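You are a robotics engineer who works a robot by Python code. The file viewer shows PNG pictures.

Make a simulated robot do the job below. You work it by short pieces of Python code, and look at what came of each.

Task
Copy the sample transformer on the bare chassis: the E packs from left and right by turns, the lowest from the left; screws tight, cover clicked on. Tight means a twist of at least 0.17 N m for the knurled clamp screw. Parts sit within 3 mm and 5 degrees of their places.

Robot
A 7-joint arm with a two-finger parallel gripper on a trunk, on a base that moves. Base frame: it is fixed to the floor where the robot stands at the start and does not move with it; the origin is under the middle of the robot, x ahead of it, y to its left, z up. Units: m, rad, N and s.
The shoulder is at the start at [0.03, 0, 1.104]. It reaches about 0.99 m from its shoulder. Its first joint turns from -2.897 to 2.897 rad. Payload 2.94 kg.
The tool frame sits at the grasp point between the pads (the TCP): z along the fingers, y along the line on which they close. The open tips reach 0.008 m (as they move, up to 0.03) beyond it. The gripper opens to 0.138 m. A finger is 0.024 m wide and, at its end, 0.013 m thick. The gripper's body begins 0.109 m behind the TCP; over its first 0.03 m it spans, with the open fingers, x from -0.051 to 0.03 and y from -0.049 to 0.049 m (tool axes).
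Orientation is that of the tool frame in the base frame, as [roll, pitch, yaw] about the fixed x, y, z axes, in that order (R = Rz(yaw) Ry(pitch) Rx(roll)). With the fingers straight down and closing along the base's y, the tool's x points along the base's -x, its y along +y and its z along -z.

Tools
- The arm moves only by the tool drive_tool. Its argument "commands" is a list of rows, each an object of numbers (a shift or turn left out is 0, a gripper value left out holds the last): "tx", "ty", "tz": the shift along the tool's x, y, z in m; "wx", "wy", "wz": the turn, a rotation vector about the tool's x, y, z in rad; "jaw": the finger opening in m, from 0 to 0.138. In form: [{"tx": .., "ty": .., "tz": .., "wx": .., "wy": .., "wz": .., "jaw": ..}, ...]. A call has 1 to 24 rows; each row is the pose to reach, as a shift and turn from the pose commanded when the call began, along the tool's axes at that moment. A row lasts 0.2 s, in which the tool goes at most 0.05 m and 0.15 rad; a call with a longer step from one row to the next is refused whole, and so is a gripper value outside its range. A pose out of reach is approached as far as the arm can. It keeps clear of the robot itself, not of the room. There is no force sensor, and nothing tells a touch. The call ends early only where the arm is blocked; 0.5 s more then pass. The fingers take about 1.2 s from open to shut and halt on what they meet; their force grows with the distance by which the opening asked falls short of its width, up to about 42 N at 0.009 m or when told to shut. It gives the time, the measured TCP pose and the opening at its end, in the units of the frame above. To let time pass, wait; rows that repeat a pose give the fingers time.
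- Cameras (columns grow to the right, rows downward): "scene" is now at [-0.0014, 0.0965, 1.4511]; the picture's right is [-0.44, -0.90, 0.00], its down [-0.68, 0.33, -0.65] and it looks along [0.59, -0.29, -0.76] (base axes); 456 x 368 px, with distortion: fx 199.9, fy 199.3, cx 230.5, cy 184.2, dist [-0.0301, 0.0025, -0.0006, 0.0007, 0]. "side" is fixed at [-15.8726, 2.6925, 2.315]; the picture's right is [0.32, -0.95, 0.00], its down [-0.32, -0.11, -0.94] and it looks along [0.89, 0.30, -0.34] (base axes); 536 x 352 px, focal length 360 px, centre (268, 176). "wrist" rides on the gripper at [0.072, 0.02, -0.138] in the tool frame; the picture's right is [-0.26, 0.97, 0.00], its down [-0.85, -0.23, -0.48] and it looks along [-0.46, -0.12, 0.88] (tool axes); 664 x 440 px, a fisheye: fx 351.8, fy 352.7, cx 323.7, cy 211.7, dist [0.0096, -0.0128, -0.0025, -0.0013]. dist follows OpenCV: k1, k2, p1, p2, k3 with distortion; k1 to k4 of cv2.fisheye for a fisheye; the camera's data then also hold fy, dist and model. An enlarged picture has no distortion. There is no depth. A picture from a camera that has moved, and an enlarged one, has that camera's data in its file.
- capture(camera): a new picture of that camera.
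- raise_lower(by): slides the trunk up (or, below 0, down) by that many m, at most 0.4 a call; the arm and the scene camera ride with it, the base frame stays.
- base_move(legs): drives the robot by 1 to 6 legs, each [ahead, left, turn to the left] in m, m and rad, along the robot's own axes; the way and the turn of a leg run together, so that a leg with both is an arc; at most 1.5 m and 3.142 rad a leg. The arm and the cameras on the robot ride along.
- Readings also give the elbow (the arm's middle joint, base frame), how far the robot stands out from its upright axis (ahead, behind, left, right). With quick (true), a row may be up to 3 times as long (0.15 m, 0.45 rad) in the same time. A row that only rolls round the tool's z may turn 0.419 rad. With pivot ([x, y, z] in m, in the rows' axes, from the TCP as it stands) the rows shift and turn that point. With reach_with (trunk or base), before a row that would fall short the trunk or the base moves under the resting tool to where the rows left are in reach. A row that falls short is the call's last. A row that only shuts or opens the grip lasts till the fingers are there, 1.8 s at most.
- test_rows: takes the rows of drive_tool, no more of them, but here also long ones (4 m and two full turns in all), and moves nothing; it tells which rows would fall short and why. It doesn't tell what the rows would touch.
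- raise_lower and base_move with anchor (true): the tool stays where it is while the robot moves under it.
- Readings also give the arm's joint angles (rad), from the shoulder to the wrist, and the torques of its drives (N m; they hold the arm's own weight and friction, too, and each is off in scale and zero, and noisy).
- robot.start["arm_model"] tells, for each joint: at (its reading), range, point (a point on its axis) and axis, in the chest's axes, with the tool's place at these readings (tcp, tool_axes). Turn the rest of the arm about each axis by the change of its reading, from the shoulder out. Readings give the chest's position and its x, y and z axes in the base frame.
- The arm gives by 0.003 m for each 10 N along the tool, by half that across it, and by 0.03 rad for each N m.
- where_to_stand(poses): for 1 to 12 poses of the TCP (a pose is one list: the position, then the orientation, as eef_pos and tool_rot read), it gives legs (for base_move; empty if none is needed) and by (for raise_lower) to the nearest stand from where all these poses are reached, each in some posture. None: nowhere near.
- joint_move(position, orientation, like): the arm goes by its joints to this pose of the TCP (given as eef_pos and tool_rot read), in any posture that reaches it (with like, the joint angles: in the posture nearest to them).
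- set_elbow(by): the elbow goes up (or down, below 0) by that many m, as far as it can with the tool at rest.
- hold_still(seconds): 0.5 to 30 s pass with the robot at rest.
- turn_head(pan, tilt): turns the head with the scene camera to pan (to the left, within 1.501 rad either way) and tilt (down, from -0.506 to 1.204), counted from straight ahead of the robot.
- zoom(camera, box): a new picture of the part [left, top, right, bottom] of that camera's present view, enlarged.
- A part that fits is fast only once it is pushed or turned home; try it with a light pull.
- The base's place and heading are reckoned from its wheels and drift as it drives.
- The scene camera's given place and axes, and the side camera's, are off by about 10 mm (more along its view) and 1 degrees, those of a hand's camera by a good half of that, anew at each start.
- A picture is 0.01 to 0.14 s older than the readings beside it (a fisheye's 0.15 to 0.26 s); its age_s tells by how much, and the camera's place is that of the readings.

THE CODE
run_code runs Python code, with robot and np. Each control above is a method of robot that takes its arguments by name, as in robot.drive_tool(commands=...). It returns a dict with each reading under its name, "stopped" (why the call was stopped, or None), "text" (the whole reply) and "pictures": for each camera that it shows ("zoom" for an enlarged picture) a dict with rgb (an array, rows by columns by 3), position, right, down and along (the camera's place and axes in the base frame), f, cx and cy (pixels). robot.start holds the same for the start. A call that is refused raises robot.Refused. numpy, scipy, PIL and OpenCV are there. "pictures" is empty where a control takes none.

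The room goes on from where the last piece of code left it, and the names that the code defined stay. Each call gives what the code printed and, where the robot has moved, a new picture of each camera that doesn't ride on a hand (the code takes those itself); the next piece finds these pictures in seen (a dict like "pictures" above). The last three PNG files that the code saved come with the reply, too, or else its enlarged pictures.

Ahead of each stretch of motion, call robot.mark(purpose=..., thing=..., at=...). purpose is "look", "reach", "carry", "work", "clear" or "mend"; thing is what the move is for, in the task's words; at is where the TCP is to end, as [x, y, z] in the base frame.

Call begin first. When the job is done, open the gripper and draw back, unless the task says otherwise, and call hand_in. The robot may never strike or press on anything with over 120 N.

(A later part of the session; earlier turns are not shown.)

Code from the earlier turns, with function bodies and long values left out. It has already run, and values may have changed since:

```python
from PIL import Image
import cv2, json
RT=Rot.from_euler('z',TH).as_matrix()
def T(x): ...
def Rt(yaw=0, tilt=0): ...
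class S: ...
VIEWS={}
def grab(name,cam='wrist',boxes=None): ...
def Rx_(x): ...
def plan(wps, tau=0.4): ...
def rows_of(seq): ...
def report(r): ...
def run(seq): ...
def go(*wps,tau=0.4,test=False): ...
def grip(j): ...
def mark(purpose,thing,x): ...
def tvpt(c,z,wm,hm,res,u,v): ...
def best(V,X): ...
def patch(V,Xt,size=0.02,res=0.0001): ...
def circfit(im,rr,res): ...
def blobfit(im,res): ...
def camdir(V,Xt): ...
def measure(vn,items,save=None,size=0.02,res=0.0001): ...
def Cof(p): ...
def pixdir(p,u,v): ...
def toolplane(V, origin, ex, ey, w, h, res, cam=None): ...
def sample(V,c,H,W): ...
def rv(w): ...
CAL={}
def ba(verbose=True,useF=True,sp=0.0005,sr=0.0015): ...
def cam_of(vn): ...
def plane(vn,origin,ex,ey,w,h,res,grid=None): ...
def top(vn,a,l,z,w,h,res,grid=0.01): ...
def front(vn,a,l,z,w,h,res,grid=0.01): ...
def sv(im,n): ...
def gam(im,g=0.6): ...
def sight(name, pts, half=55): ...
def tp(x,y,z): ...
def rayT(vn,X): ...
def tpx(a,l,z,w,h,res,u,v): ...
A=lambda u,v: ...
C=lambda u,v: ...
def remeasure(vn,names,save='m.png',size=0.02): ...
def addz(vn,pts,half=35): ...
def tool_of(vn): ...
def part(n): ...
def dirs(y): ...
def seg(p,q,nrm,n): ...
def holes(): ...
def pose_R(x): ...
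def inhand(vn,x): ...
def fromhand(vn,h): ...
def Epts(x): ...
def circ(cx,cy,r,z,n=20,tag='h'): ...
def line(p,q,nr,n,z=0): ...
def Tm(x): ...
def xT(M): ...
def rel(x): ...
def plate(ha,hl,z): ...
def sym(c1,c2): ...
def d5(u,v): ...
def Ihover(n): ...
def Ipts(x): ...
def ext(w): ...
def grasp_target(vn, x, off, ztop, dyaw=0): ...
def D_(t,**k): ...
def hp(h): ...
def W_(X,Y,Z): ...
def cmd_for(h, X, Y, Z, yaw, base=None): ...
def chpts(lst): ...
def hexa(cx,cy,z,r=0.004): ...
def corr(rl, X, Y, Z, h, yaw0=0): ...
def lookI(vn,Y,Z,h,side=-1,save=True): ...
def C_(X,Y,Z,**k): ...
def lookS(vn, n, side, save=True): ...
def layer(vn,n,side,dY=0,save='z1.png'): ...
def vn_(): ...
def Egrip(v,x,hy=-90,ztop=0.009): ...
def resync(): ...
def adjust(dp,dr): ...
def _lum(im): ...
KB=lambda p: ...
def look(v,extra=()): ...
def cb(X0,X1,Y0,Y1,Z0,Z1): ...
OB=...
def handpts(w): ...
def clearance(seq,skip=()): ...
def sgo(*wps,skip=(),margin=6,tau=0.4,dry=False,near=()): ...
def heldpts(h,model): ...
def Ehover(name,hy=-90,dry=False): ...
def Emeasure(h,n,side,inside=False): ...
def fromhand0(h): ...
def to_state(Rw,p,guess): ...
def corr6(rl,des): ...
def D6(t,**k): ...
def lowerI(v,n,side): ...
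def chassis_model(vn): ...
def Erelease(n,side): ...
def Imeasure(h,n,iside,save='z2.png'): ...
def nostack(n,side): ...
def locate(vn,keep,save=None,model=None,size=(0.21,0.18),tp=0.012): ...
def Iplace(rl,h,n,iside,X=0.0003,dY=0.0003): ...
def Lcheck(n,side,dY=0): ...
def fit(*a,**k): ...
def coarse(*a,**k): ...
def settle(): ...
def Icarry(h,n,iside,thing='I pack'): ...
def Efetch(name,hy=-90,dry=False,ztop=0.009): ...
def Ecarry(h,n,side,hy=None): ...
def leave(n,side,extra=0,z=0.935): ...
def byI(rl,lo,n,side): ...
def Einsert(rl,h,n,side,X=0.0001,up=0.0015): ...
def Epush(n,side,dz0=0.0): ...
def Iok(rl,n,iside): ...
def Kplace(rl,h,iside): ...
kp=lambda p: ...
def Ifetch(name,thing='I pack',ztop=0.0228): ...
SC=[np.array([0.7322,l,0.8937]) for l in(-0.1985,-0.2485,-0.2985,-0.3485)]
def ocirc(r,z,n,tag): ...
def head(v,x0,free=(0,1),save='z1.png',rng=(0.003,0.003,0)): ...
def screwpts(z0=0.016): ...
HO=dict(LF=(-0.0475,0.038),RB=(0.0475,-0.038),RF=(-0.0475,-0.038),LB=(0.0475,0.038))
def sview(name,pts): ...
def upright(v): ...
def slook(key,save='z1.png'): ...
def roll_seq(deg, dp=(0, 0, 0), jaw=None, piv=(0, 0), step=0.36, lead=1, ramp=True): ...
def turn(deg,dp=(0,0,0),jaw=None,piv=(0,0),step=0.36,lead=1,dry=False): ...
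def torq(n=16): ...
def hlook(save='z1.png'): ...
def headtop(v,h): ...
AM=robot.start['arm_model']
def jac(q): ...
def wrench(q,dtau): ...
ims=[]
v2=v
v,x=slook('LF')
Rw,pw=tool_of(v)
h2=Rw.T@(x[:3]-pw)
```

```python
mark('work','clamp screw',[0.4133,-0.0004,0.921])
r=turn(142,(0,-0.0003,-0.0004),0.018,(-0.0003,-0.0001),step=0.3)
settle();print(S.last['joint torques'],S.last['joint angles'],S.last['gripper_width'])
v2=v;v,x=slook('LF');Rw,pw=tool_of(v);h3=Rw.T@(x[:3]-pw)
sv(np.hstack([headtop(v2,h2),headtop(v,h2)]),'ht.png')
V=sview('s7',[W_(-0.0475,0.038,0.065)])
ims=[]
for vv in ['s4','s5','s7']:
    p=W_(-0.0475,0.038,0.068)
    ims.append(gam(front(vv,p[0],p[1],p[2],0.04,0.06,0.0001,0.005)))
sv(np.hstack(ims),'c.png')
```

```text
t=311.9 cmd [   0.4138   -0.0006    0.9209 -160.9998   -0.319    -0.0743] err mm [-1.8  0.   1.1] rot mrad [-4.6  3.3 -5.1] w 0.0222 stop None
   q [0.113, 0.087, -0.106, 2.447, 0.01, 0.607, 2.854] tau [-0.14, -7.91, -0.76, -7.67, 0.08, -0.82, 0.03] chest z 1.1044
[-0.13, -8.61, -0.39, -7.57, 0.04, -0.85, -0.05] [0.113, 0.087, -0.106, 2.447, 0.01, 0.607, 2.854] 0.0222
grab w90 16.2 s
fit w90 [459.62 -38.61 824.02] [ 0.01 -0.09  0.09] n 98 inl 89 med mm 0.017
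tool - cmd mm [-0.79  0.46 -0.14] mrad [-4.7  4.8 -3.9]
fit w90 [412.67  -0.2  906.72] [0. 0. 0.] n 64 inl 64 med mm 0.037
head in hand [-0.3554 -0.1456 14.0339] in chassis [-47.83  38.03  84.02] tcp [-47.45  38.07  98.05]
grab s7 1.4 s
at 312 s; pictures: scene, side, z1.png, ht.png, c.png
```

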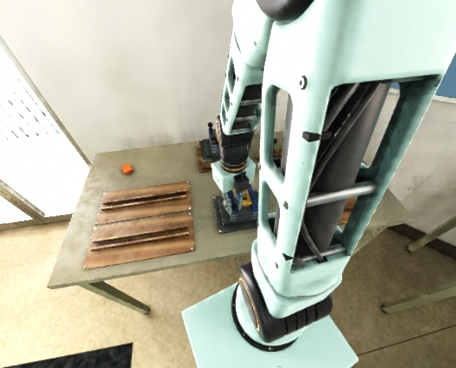

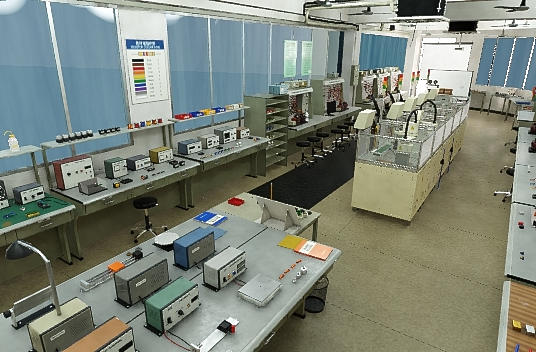

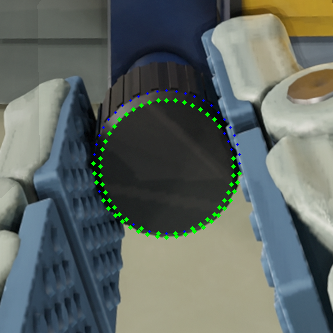

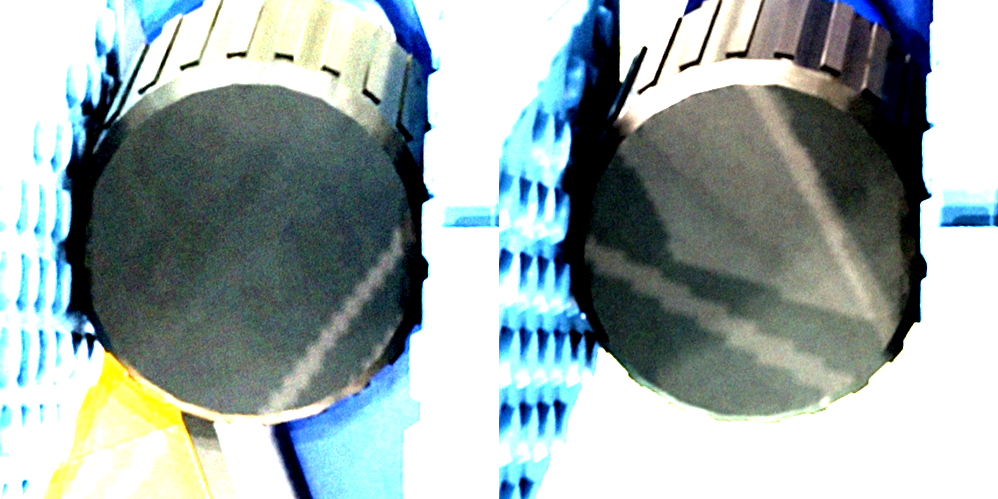

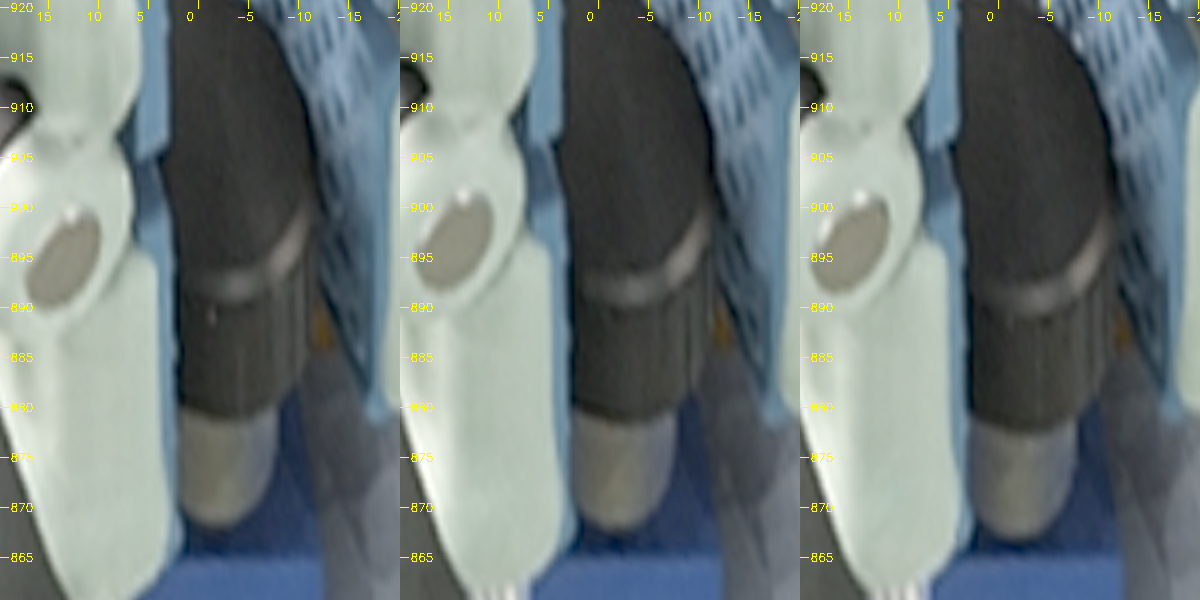

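```python
mark('work','clamp screw',[0.4133,-0.0004,0.921])
grip(0.031)
r=turn(-308,(0.4133-S.x[0],-0.0004-S.x[1],0.0005),0.031,step=0.41)
grip(0.018)
r=turn(112,(0,0,-0.0003),0.018,(-0.0001,-0.0001),step=0.3)
settle();print(S.last['joint torques'],S.last['joint angles'],S.last['gripper_width'])
v2=v;v,x=slook('LF');Rw,pw=tool_of(v);h2=Rw.T@(x[:3]-pw)
sv(np.hstack([headtop(v2,h3),headtop(v,h2)]),'ht.png')
```

```text
t=312.9 cmd [   0.4138   -0.0006    0.9209 -160.9998   -0.319    -0.0743] err mm [-0.5 -0.1  0.3] rot mrad [-4.6  3.3 -7.1] w 0.0308 stop None
   q [0.113, 0.089, -0.108, 2.443, 0.01, 0.609, 2.854] tau [-0.75, -6.97, -0.54, -6.49, 0.06, 0.07, 0.04] chest z 1.1045
t=316.3 cmd [  0.4133  -0.0004   0.9214 146.9996  -0.255    0.2057] err mm [-1.7  0.3  0.2] rot mrad [0.5 8.5 0.5] w 0.0308 stop None
   q [0.466, 0.091, 0.253, 2.445, -0.037, 0.611, -2.484] tau [0.08, -7.04, -0.07, -6.39, 0.17, 0.04, -0.01] chest z 1.1045
t=316.8 cmd [  0.4133  -0.0004   0.9214 146.9996  -0.255    0.2057] err mm [-2.  -0.2  0.2] rot mrad [-1.4 -2.1  1.5] w 0.0221 stop None
   q [0.464, 0.084, 0.253, 2.452, -0.04, 0.6, -2.48] tau [-0.54, -6.98, 0.38, -6.76, 0.51, -0.2, -0.16] chest z 1.1045
t=319.0 cmd [ 0.4131 -0.0002  0.9211 35.0004  0.2862  0.1594] err mm [-1.3 -0.2  0.2] rot mrad [-6.   1.9 -4.8] w 0.0221 stop None
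   q [0.3, 0.087, 0.091, 2.449, -0.026, 0.606, -0.529] tau [-1.47, -7.36, 0.93, -6.68, 0.6, -0.14, 0.02] chest z 1.1044
[-1.29, -7.32, 0.67, -6.05, 0.6, -0.11, 0.02] [0.3, 0.087, 0.091, 2.447, -0.026, 0.606, -0.529] 0.0221
grab w91 21.7 s
fit w91 [459.35 -38.65 823.48] [-0.03  0.25  0.13] n 135 inl 129 med mm 0.041
tool - cmd mm [-0.53  0.24 -0.76] mrad [-6.6 -0.8 -4.2]
fit w91 [413.09  -0.07 906.55] [0. 0. 0.] n 69 inl 67 med mm 0.015
head in hand [-0.3357 -0.2217 13.7776] in chassis [-47.4   38.16  83.85] tcp [-47.89  38.24  97.63]
at 319 s; pictures: scene, side, z1.png, ht.png
```

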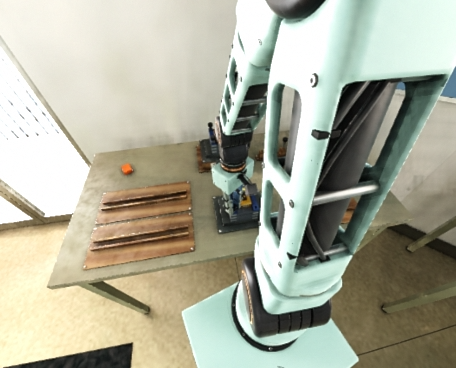

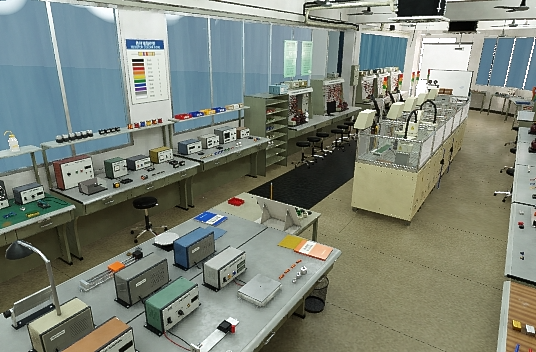

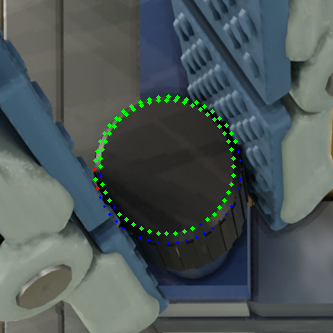

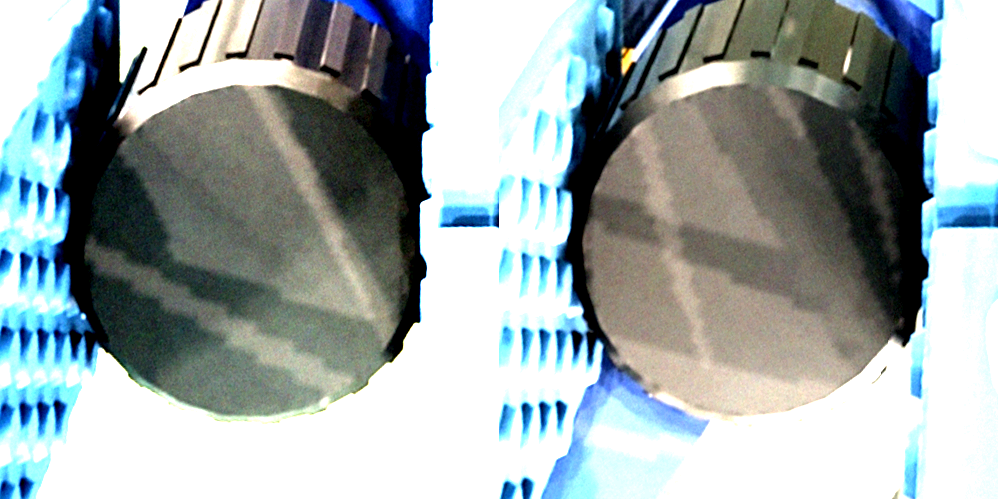

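```python
def step_turn(key,deg,dp=(0,0,-0.0003),piv=(0,0),jaw=0.018,step=0.3):
    global vP,hP
    r=turn(deg,dp,jaw,piv,step=step)
    settle();print(S.last['joint torques'],S.last['joint angles'],S.last['gripper_width'])
    v,x=slook(key);Rw,pw=tool_of(v);h=Rw.T@(x[:3]-pw)
    sv(np.hstack([headtop(vP,hP),headtop(v,h)]),'ht.png');vP,hP=v,h
vP,hP=v,h2
mark('work','clamp screw',[0.4133,-0.0004,0.9208])
step_turn('LF',98,(0,-0.0002,-0.0002),(-0.0003,-0.0001))
```

```text
t=321.4 cmd [  0.4134  -0.       0.9209 -63.0003   0.118   -0.3056] err mm [ 1.  -1.3 -0.4] rot mrad [-4.   5.7  3.5] w 0.0216 stop None
   q [0.169, 0.089, -0.049, 2.445, 0.002, 0.609, 1.143] tau [-0.74, -7.71, 0.15, -6.95, 0.42, -0.41, 0.22] chest z 1.1045
[-0.47, -8.04, 0.43, -7.58, 0.42, -0.61, 0.03] [0.169, 0.089, -0.049, 2.445, 0.0, 0.609, 1.145] 0.0216
grab w92 20.5 s
fit w92 [462.28 -39.2  822.8 ] [0.21 0.09 0.17] n 113 inl 106 med mm 0.045
tool - cmd mm [-0.8   0.19 -0.71] mrad [-8.   2.8  2.2]
fit w92 [412.68  -0.45 906.15] [0. 0. 0.] n 64 inl 62 med mm 0.024
head in hand [-0.4758 -0.1906 14.0357] in chassis [-47.81  37.78  83.45] tcp [-47.9   38.39  97.48]
at 322 s; pictures: scene, side, z1.png, ht.png
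```

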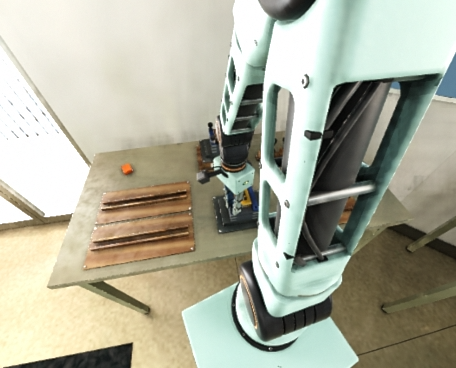

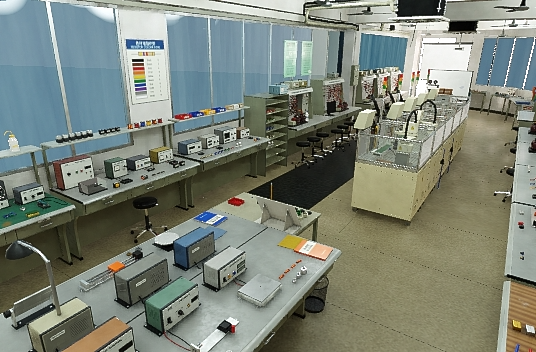

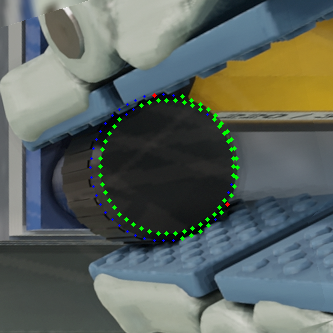

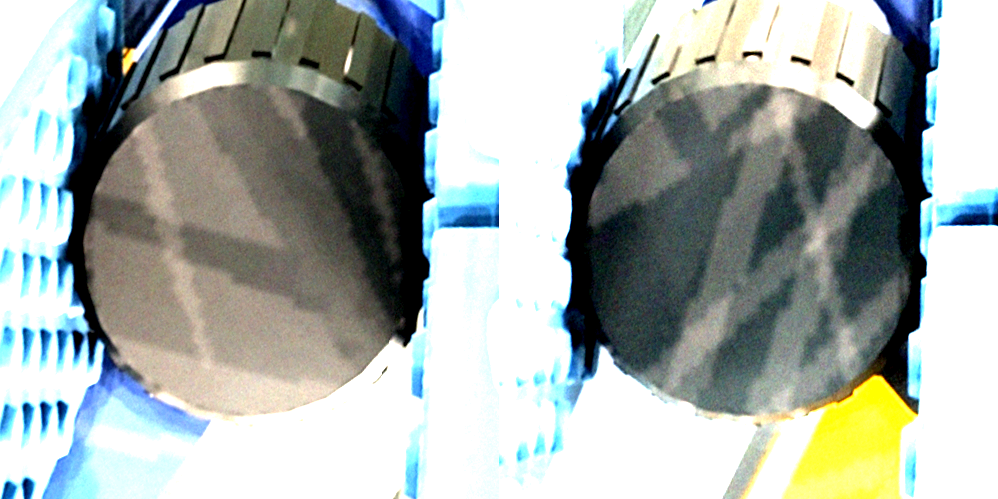

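```python
mark('work','clamp screw',[0.4133,-0.0002,0.9209])
r=turn(23,(0,0,0),0.0145,(-0.0003,-0.0001),step=0.12,lead=3)
print(r['text'])
settle();print(S.last['joint torques'],S.last['joint angles'],S.last['gripper_width'])
v,x=slook('LF');Rw,pw=tool_of(v);h=Rw.T@(x[:3]-pw)
sv(np.hstack([headtop(vP,hP),headtop(v,h)]),'ht.png');vP,hP=v,h
```

```text
t=322.9 cmd [  0.4135  -0.       0.9209 -86.      -0.0108  -0.3274] err mm [-0.7 -0.   0.1] rot mrad [-1.6  5.   6.9] w 0.0216 stop None
   q [0.136, 0.089, -0.082, 2.445, 0.009, 0.607, 1.536] tau [-0.97, -8.23, -0.3, -7.59, 0.3, -0.81, 0.09] chest z 1.1045
time: 322.9
eef_pos: [0.3978, -0.1104, 0.921]
tool_rot: [3.141, 0.001, 1.377]
gripper_width: 0.0216
joint angles: [0.136, 0.089, -0.082, 2.445, 0.009, 0.607, 1.536]
joint torques: [-0.97, -8.23, -0.3, -7.59, 0.3, -0.81, 0.09]
elbow: [0.1751, -0.0579, 1.46]
joints allow a turn about the tool's z of: [1.396, -4.538]
trunk travel left (down, up): [-0.325, 0.129]
robot x, y, heading: [0.0817, -0.0457, -0.006]
stands out: [0.371, 0.283, 0.283, 0.283]
chest position: [0.0813, -0.0464, 1.1045]
chest axes: [[1.0, -0.0046, 0.0002], [0.0046, 1.0, 0.0001], [-0.0002, -0.0001, 1.0]]
head pan, tilt: [-0.456, 0.859]
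[-0.67, -8.18, -0.01, -7.67, 0.39, -0.75, 0.14] [0.136, 0.089, -0.082, 2.445, 0.007, 0.607, 1.539] 0.0216
grab w93 17.4 s
fit w93 [460.51 -38.67 823.64] [0.01 0.11 0.12] n 134 inl 116 med mm 0.048
tool - cmd mm [-0.79  0.52 -0.92] mrad [-4.8  4.2  4.6]
fit w93 [412.7  -0.7 906. ] [0. 0. 0.] n 65 inl 62 med mm 0.010
head in hand [-1.1153 -0.1313 13.9699] in chassis [-47.8   37.53  83.3 ] tcp [-47.77  38.72  97.27]
at 323 s; pictures: scene, side, z1.png, ht.png
```

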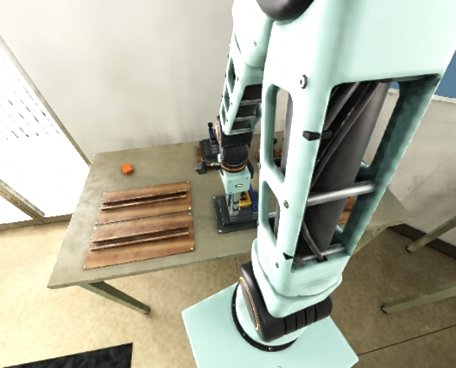

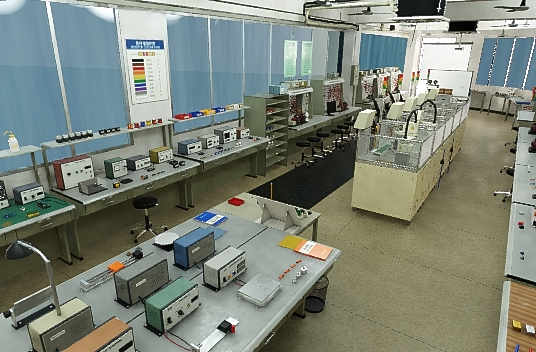

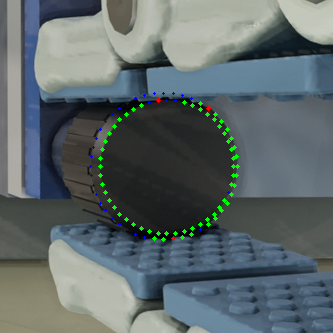

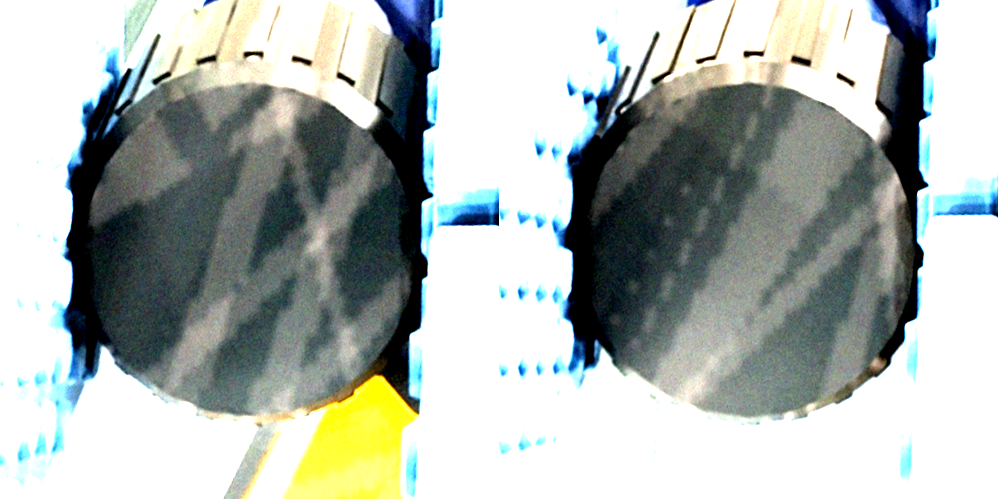

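```python
mark('work','clamp screw',[0.4133,-0.0002,0.9209])
r=turn(37,(0,0,0),0.0,(-0.0006,-0.0001),step=0.12,lead=5)
settle();print(S.last['joint torques'],S.last['joint angles'],S.last['gripper_width'])
v,x=slook('LF');Rw,pw=tool_of(v);h=Rw.T@(x[:3]-pw)
sv(np.hstack([headtop(vP,hP),headtop(v,h)]),'ht.png');vP,hP=v,h
r=robot.capture(camera='scene');print(r.keys(),r['text'])
```

```text
t=324.8 cmd [   0.4139   -0.0002    0.9209 -122.9995   -0.2057   -0.255 ] err mm [0.  0.8 0.8] rot mrad [-0.1  4.6  8.7] w 0.022 stop None
   q [0.086, 0.091, -0.136, 2.445, 0.023, 0.607, 2.162] tau [0.34, -7.17, -0.95, -6.65, 0.21, 0.01, 0.23] chest z 1.1044
[1.18, -7.6, -1.26, -6.03, -0.01, 0.04, 0.11] [0.086, 0.091, -0.138, 2.445, 0.023, 0.607, 2.166] 0.022
grab w94 19.5 s
fit w94 [459.27 -38.37 818.8 ] [0.   0.62 0.15] n 76 inl 74 med mm 0.014
tool - cmd mm [0.23 1.09 4.21] mrad [ 0.5 -5.1  6.8]
fit w94 [412.86  -0.95 910.84] [0. 0. 0.] n 57 inl 54 med mm 0.038
head in hand [-2.3201 -0.1732 14.2392] in chassis [-47.64  37.29  88.14] tcp [-46.39  39.13 102.4 ]
dict_keys(['stopped', 'text', 'taken', 'pictures']) taken
at 325 s; pictures: scene, side, z1.png, ht.png
```

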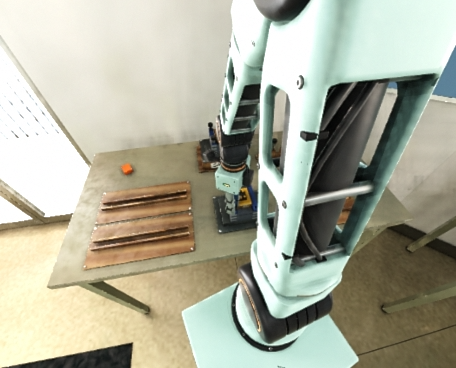

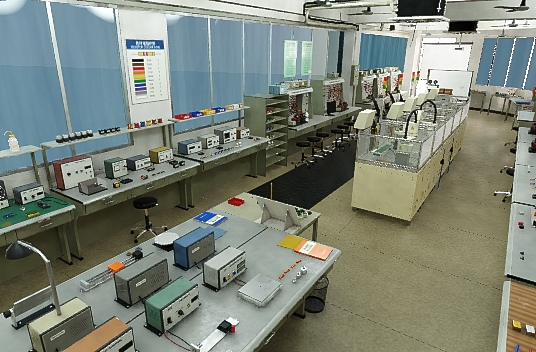

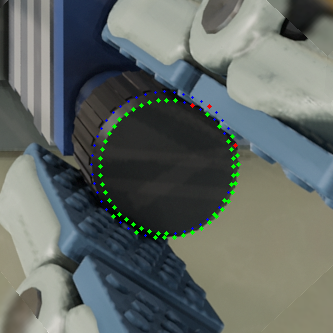

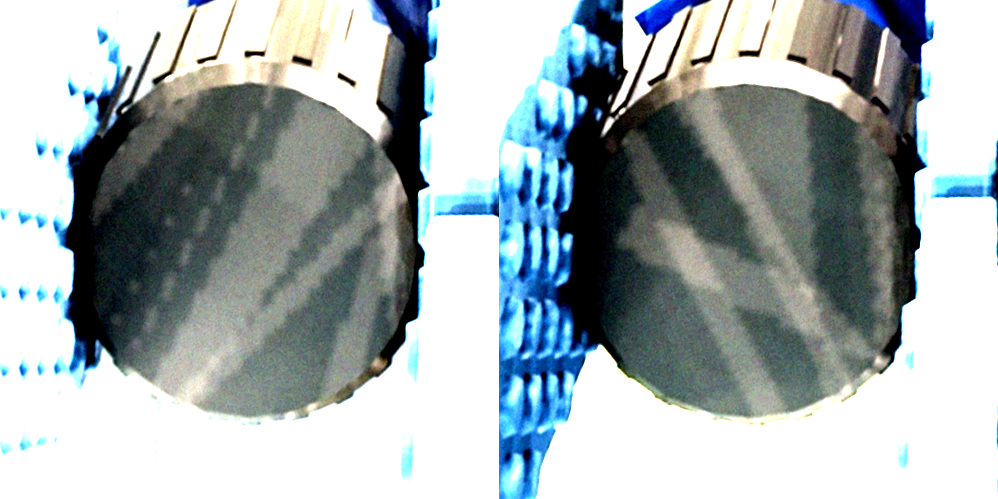

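```python
def unwrap(v,h,r=0.011):
    th=np.radians(np.linspace(-45,75,721));d=np.linspace(-0.001,0.009,60)
    TH_,D=np.meshgrid(th,d);X=np.c_[h[0]+r*np.cos(TH_.ravel()),h[1]+r*np.sin(TH_.ravel()),h[2]+D.ravel()]
    im=sample(VIEWS[v],(X-CAL['tc'])@CAL['Rc'],len(d),len(th)).astype(float)
    lo,hi=np.percentile(im[20:],1),np.percentile(im[20:],97);im=np.clip((im-lo)/(hi-lo)*230,0,255).astype(np.uint8)
    im=cv2.resize(im,None,fx=1.5,fy=1.5);cv2.putText(im,v,(2,12),0,0.45,(255,255,0),1)
    for a in range(-45,76,15): cv2.line(im,(int((a+45)*9),0),(int((a+45)*9),8),(255,0,0),1)
    return im
HH={'w90':[-0.3554,-0.1456,14.0339],'w91':[-0.3357,-0.2217,13.7776],'w92':[-0.4758,-0.1906,14.0357],'w93':[-1.1153,-0.1313,13.9699],'w94':[-2.3201,-0.1732,14.2392]}
sv(np.vstack([unwrap(k,np.array(h)/1000) for k,h in HH.items()]),'a.png')
im=VIEWS['w94']['full']['rgb'];Image.fromarray(im).resize((1328,880),Image.LANCZOS).save('w.png')
V=sview('s8',[W_(-0.0475,0.038,0.065)])
ims=[]
for vv in ['s5','s7','s8']:
    p=W_(-0.0475,0.038,0.068)
    ims.append(gam(front(vv,p[0],p[1],p[2],0.04,0.06,0.0001,0.005)))
sv(np.hstack(ims),'c.png')
```

```text
grab s8 1.4 s
at 325 s; pictures: a.png, w.png, c.png
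```

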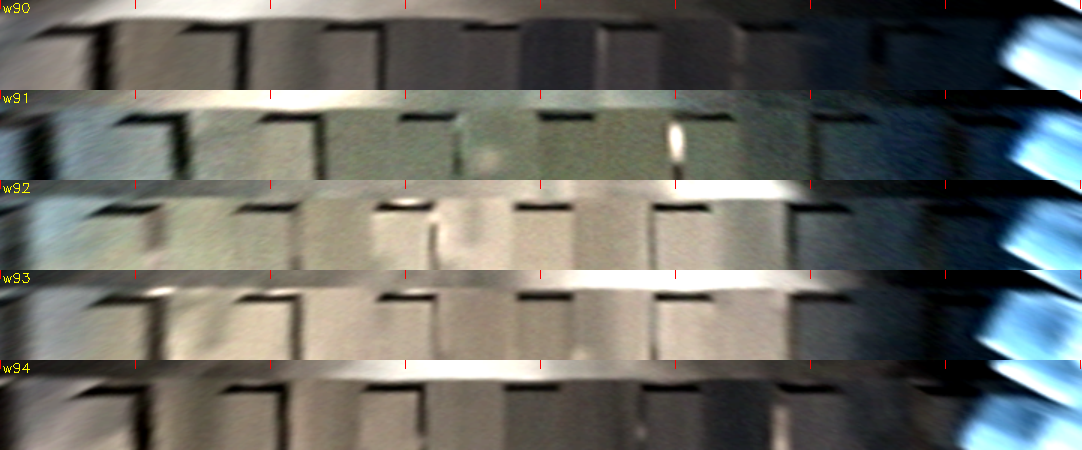

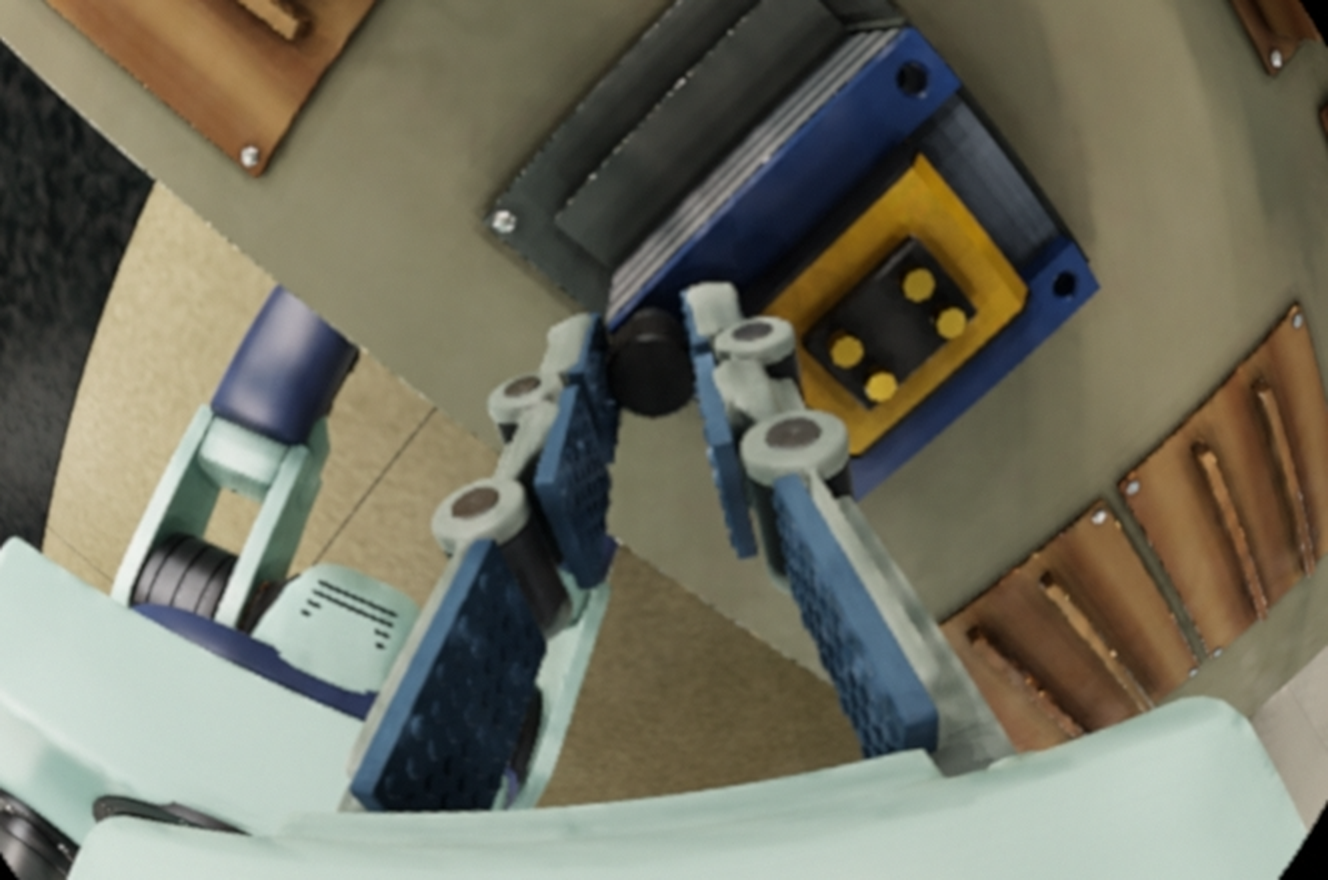

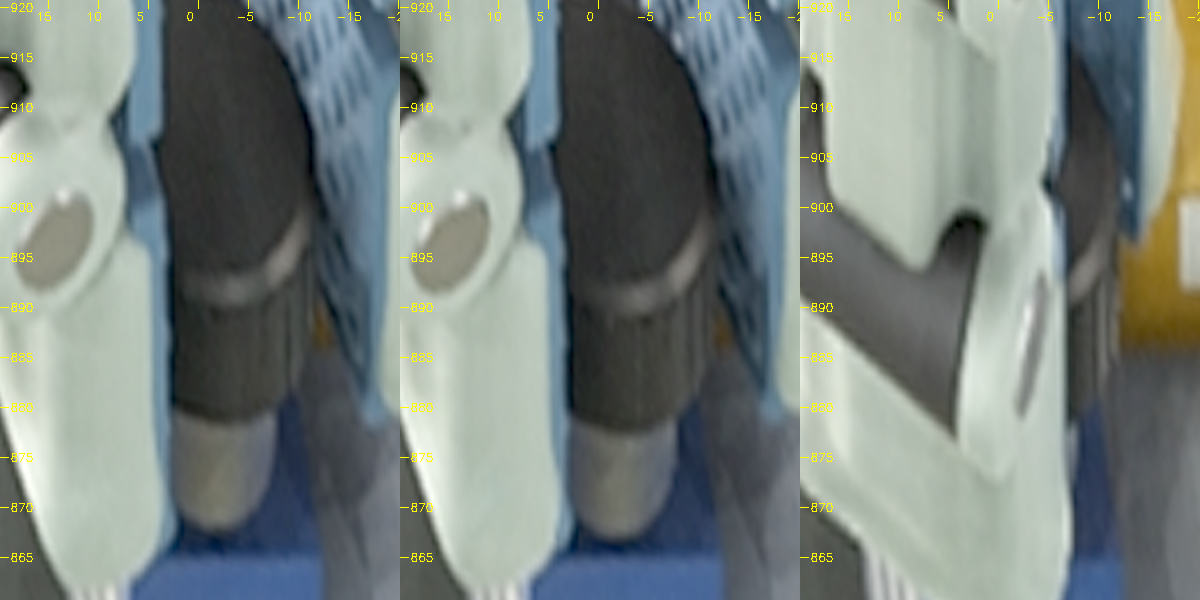

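```python
mark('work','clamp screw',[0.4133,-0.0002,0.9209])
r=turn(22,(0,0,0),0.0,(-0.0015,-0.0001),step=0.13,lead=1)
settle();print(S.last['joint torques'],S.last['joint angles'],S.last['gripper_width'])
v,x=slook('LF');Rw,pw=tool_of(v);h=Rw.T@(x[:3]-pw);HH[v]=h*1000
sv(np.vstack([unwrap(k,np.array(h)/1000) for k,h in HH.items()]),'a.png')
```

```text
t=326.4 cmd [   0.4143   -0.0006    0.9209 -144.9996   -0.2862   -0.1594] err mm [0.2 0.9 0.8] rot mrad [ 1.8  1.3 10.7] w 0.022 stop None
   q [0.054, 0.089, -0.171, 2.445, 0.031, 0.604, 2.536] tau [0.37, -6.95, -1.92, -6.02, -0.02, 0.0, 0.33] chest z 1.1044
[0.81, -7.42, -1.27, -5.92, -0.08, 0.09, 0.19] [0.054, 0.089, -0.171, 2.445, 0.031, 0.604, 2.541] 0.022
grab w95 20.1 s
fit w95 [460.44 -38.52 824.1 ] [ 0.06 -0.09  0.1 ] n 105 inl 104 med mm 0.032
tool - cmd mm [ 0.42  1.35 -0.56] mrad [1.8 3.4 6.6]
fit w95 [412.73  -0.47 906.31] [0. 0. 0.] n 56 inl 53 med mm 0.044
head in hand [-2.3217 -0.1401 14.0203] in chassis [-47.77  37.76  83.61] tcp [-45.82  38.95  97.63]
at 327 s; pictures: scene, side, z1.png, a.png
```

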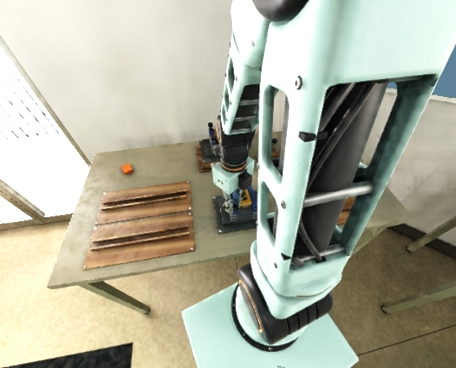

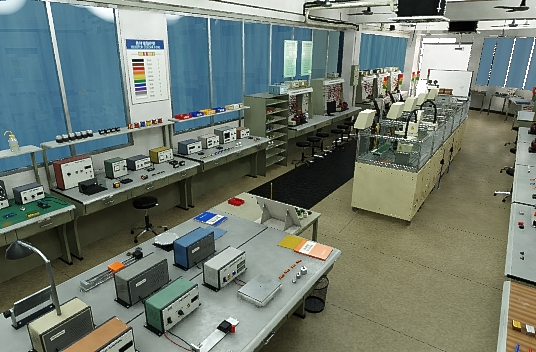

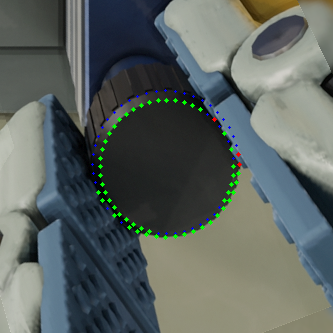

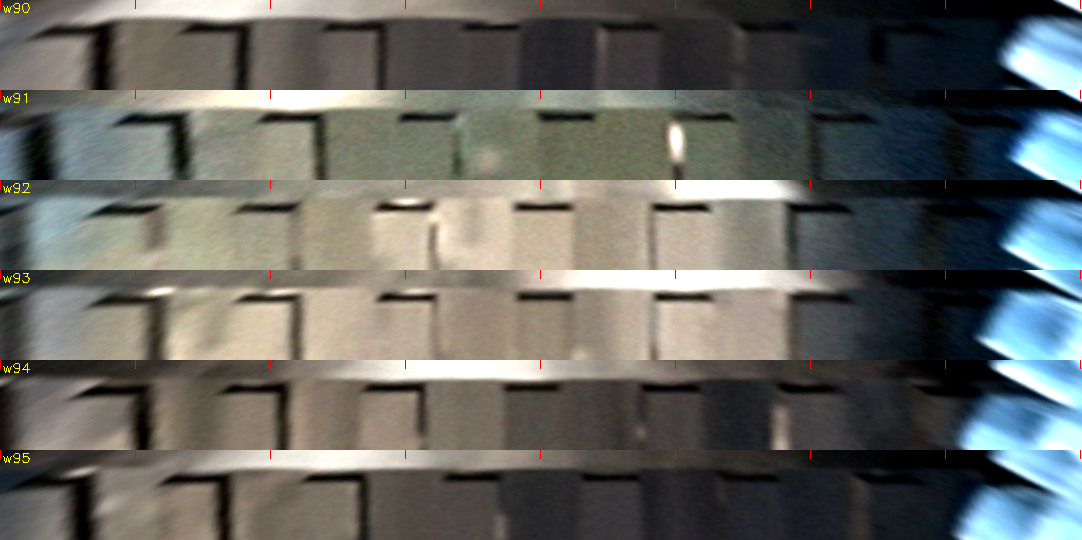

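```python
print(SC); print({k:(np.round(v[0],3),np.round(v[1],3)) for k,v in OB.items()})
addz('w95',chpts([(0.0475,-0.038,0.056,30),(0.0475,0.038,0.056,30),(-0.0475,-0.038,0.056,30)]))
ims=[]
for k in ['LB','RB','RF']:
    p=W_(*HO[k],0.0562);im=gam(top('w95',p[0],p[1],p[2],0.028,0.028,0.00007,0.005));c=im.shape[0]//2
    cv2.circle(im,(c,c),int(0.003/0.00007),(0,255,0),1);ims.append(im)
sv(np.hstack(ims),'a.png')
S.held=None
s=SC[1]
for yw in (0,):
    sgo(dict(dz=0.03,jaw=0.034,v=0.12),dict(z=0.975,dyaw=10),dict(a=0.62,l=-0.24,z=0.985,yaw=yw-45),dict(a=0.7328,l=-0.2493,z=0.965,yaw=yw),dict(z=0.926,v=0.15),dry=True)
```

```text
[array([ 0.7322, -0.1985,  0.8937]), array([ 0.7322, -0.2485,  0.8937]), array([ 0.7322, -0.2985,  0.8937]), array([ 0.7322, -0.3485,  0.8937])]
{'coil': (array([ 0.424, -0.066,  0.823]), array([ 0.498, -0.01 ,  0.891])), 'pins': (array([ 0.439, -0.053,  0.883]), array([ 0.483, -0.024,  0.904])), 'fence': (array([ 0.518, -0.086,  0.823]), array([0.525, 0.01 , 0.866])), 'block': (array([ 0.403, -0.113,  0.793]), array([0.518, 0.037, 0.823])), 'stack': (array([ 0.404, -0.086,  0.823]), array([0.518, 0.009, 0.871])), 'sample': (array([ 0.69 , -0.125,  0.79 ]), array([0.87 , 0.095, 0.965])), 'screws': (array([ 0.72 , -0.361,  0.79 ]), array([ 0.744, -0.186,  0.894])), 'Etray': (array([0.335, 0.145, 0.79 ]), array([0.645, 0.485, 0.823])), 'Itray': (array([ 0.335, -0.49 ,  0.79 ]), array([ 0.645, -0.25 ,  0.823])), 'table': (array([ 0.28, -0.8 ,  0.7 ]), array([0.9  , 0.6  , 0.799])), 'wall': (array([ 0.9, -0.8,  0.7]), array([1. , 0.6, 2. ])), 'barR': (array([ 0.404, -0.086,  0.823]), array([ 0.518, -0.067,  0.879])), 'barL': (array([ 0.404, -0.01 ,  0.823]), array([0.518, 0.009, 0.879]))}
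23 rows; clearance mm {'coil': 1.8, 'pins': 2.1, 'stack': 21.6, 'screws': 2.9, 'barL': 13.7}
23 rows: every row is in reach
at 327 s; pictures: scene, side, a.png
```

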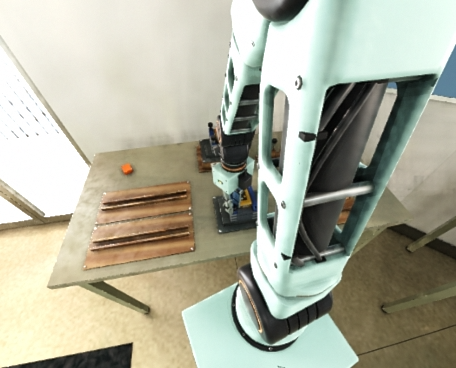

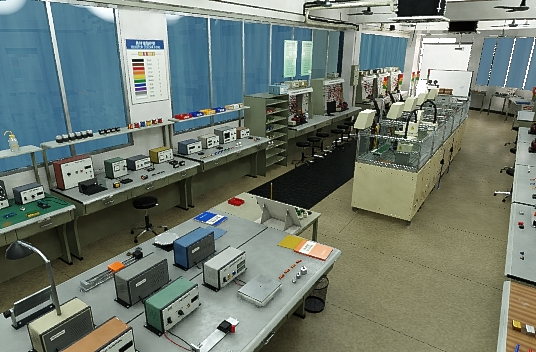

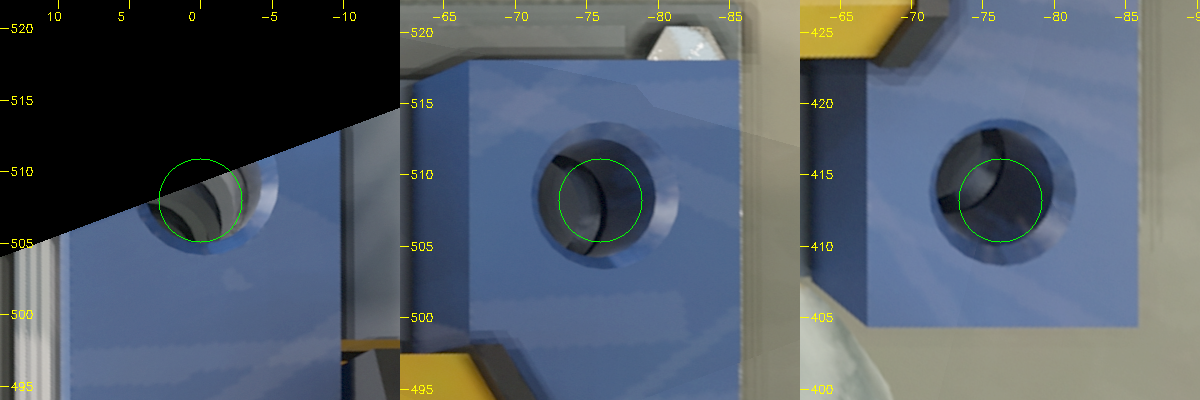

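```python
def addscrew(key):
    p=W_(*HO[key],0.0);OB['s'+key]=(p+np.array([-0.011,-0.011,0.05]),p+np.array([0.011,0.011,0.0845]))
addscrew('LF');OB['screws'][1][1]=-0.236
mark('clear','clamp screw',[0.414,-0.0006,0.96])
grip(0.031)
mark('reach','clamp screw',[0.7328,-0.2493,0.910])
sgo(dict(dz=0.03,v=0.14),dict(z=0.975,dyaw=10,jaw=0.034),dict(a=0.62,l=-0.22,z=0.985,yaw=-50,tilt=0,roll=0),dict(a=0.7328,l=-0.2493,z=0.965,yaw=-5),dict(z=0.926,v=0.15,yaw=0),near=('coil','pins','screws'),skip=('sLF',))
settle()
def rlook(s):
    v=vn_();sight(v,[(s[0],s[1],0.8937,55)]);x=head(v,np.r_[s[0],s[1],0.8937],free=(0,1,2),rng=(0.004,0.004,0.002));Rw,pw=tool_of(v)
    h=Rw.T@(x[:3]-pw);print('head in hand',np.round(h*1000,2));return v,x,Rw,pw
v,x,Rw,pw=rlook([0.7328,-0.2493])
im=VIEWS[v]['full']['rgb'];Image.fromarray(im).resize((996,660),Image.LANCZOS).save('w.png')
```

```text
t=327.5 cmd [   0.4143   -0.0006    0.9209 -144.9996   -0.2862   -0.1594] err mm [-0.   1.1  0.8] rot mrad [ 1.5 -0.1 -6.3] w 0.0309 stop None
   q [0.054, 0.087, -0.175, 2.447, 0.03, 0.604, 2.548] tau [-0.26, -7.21, -0.72, -5.95, -0.12, 0.06, 0.05] chest z 1.1045
22 rows; clearance mm {'coil': 1.9, 'pins': 3.5, 'stack': 21.7, 'screws': 3.0, 'barL': 13.8}
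t=332.4 cmd [ 0.7328 -0.2493  0.926   0.      0.      0.    ] err mm [-2.4  0.7  0.1] rot mrad [ 1.6  2.  -1.1] w 0.0338 stop None
   q [0.665, 0.963, 0.07, 0.951, -0.061, 1.232, -0.339] tau [0.12, -21.27, 0.19, -8.41, 0.2, -0.03, -0.06] chest z 1.1047
grab w96 4.3 s
fit w96 [ 732.43 -249.25  893.92] [0. 0. 0.] n 65 inl 59 med mm 0.045
head in hand [-2.33 -0.66 32.18]
at 333 s; pictures: scene, side, z1.png, w.png
```

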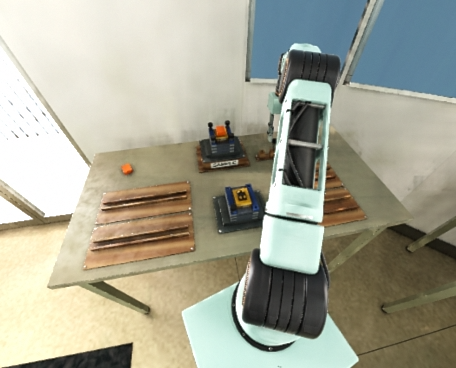

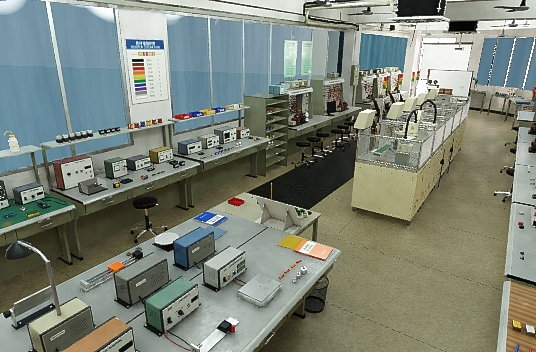

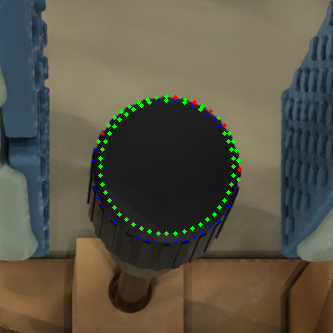

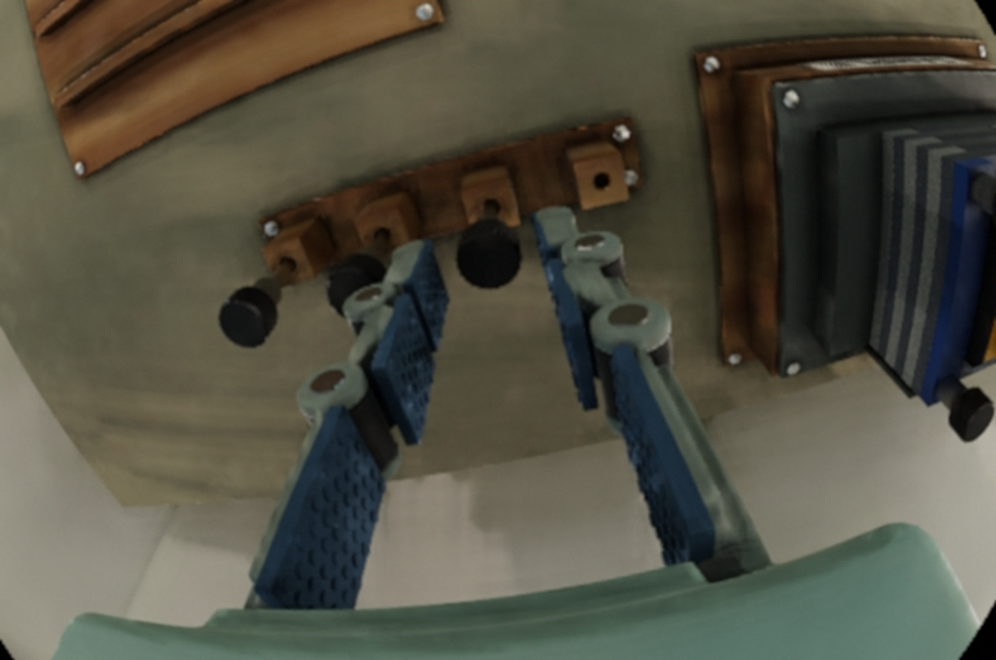

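```python
def pick_screw(x,Rw,pw):
    d=x[:3]-(pw+Rw@np.array([0,-0.00015,0.0153]));t=S.x.copy();t[:3]+=d;print('shift',np.round(d*1000,2))
    mark('reach','clamp screw',t)
    sgo(dict(a=t[0],l=t[1],dz=-0.004,t=0.2),D_(t,v=0.07),skip=('screws',))
    grip(0.0)
pick_screw(x,Rw,pw)
S.held=screwpts()
OB['screws'][1][1]=-0.286
p=W_(*HO['RB'],0)
W=[dict(dz=0.046,v=0.1),dict(da=-0.01,z=1.01,dyaw=12),dict(a=0.63,l=-0.17,z=1.03,yaw=70),dict(a=p[0]+0.0006,l=p[1],z=1.02,yaw=135),dict(z=0.996,yaw=146,v=0.1)]
sgo(*W,dry=True)
```

```text
shift [  2.33  -0.49 -16.88]
4 rows; clearance mm {}
t=334.0 cmd [ 0.7351 -0.2498  0.9091  0.      0.      0.    ] err mm [-0.8 -0.6 -2.1] rot mrad [ 1.6 -0.  -3.1] w 0.0338 stop None
   q [0.663, 0.99, 0.068, 0.951, -0.061, 1.206, -0.337] tau [-0.68, -20.44, 0.86, -9.02, 0.13, -0.04, -0.04] chest z 1.1047
t=334.8 cmd [ 0.7351 -0.2498  0.9091  0.      0.      0.    ] err mm [-0.7 -0.6 -2.5] rot mrad [ 1.6  2.  -3.1] w 0.0218 stop None
   q [0.663, 0.991, 0.068, 0.949, -0.061, 1.206, -0.337] tau [-0.19, -20.94, 0.32, -8.43, 0.15, -0.01, -0.02] chest z 1.1047
22 rows; clearance mm {'coil': 11.9, 'fence': 22.2, 'stack': 16.1, 'screws': 11.3, 'table': 1.6, 'barR': 8.1}
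22 rows: every row is in reach
at 335 s; pictures: scene, side
```

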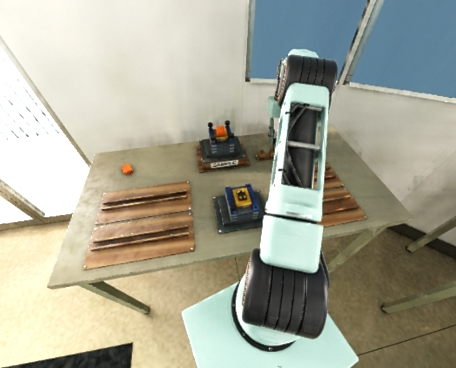

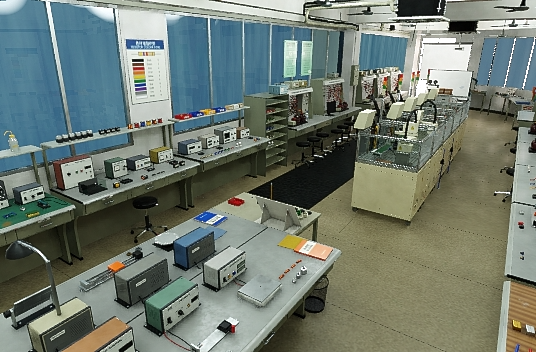

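```python
mark('carry','clamp screw',[p[0],p[1],0.924])
sgo(*W,near=('table',))
settle()
def hover_look(key):
    X,Y=HO[key];v=vn_()
    look(v,[(X,Y,0.056,40),(X,-Y,0.056,35),(-X,Y,0.056,35),(X,Y,0.155,60),(X,Y,0.10,50)]);locate(v,KB,tp=0.03)
    Rw,pw=tool_of(v);x=head(v,pw+Rw@np.array([-0.0004,0,0.0145]),free=(0,1,2),rng=(0.002,0.002,0.003))
    h=Rw.T@(x[:3]-pw);print('head in hand',np.round(h*1000,2));return v,h
v,h=hover_look('RB')
Rw,pw=tool_of(v)
# the shank in the hand, on the plane through the tool's axis facing the camera
e=np.array([-0.02,0.072,0]);e/=np.linalg.norm(e)
im=gam(toolplane(VIEWS[v],[h[0],h[1],0.075],e,[0,0,1],0.03,0.12,0.00012,cam=(CAL['Rc'],CAL['tc'])));c=im.shape[1]//2
cv2.line(im,(c,0),(c,im.shape[0]),(0,255,0),1)
p=W_(*HO['RB'],0.0562);im2=gam(top(v,p[0],p[1],p[2],0.04,0.04,0.00007,0.005));c=im2.shape[0]//2;cv2.circle(im2,(c,c),43,(0,255,0),1)
sv(im,'a.png');sv(im2,'b.png')
im=VIEWS[v]['full']['rgb'];Image.fromarray(im).resize((996,660),Image.LANCZOS).save('w.png')
```

```text
22 rows; clearance mm {'coil': 11.9, 'fence': 22.2, 'stack': 16.1, 'screws': 11.3, 'table': 1.6, 'barR': 8.1}
t=339.7 cmd [  0.5088  -0.076    0.996  146.       0.       0.    ] err mm [-0.5  0.9 -0.3] rot mrad [ 0.6  2.  -1.1] w 0.0218 stop None
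   q [1.004, 0.213, 0.644, 2.051, -0.159, 0.929, -2.557] tau [-1.18, -9.36, 0.51, -8.08, 0.16, 0.05, -0.05] chest z 1.1044
grab w97 26.7 s
fit w97 [459.76 -37.62 823.15] [ 0.25 -0.13  0.03] n 89 inl 70 med mm 0.039
tool - cmd mm [ 0.9   1.49 -0.4 ] mrad [-1.6  5.2  0.2]
fit w97 [510.3  -74.61 981.2 ] [0. 0. 0.] n 63 inl 56 med mm 0.053
head in hand [ 0.62 -0.28 14.39]
at 340 s; pictures: scene, side, a.png, b.png, w.png
```

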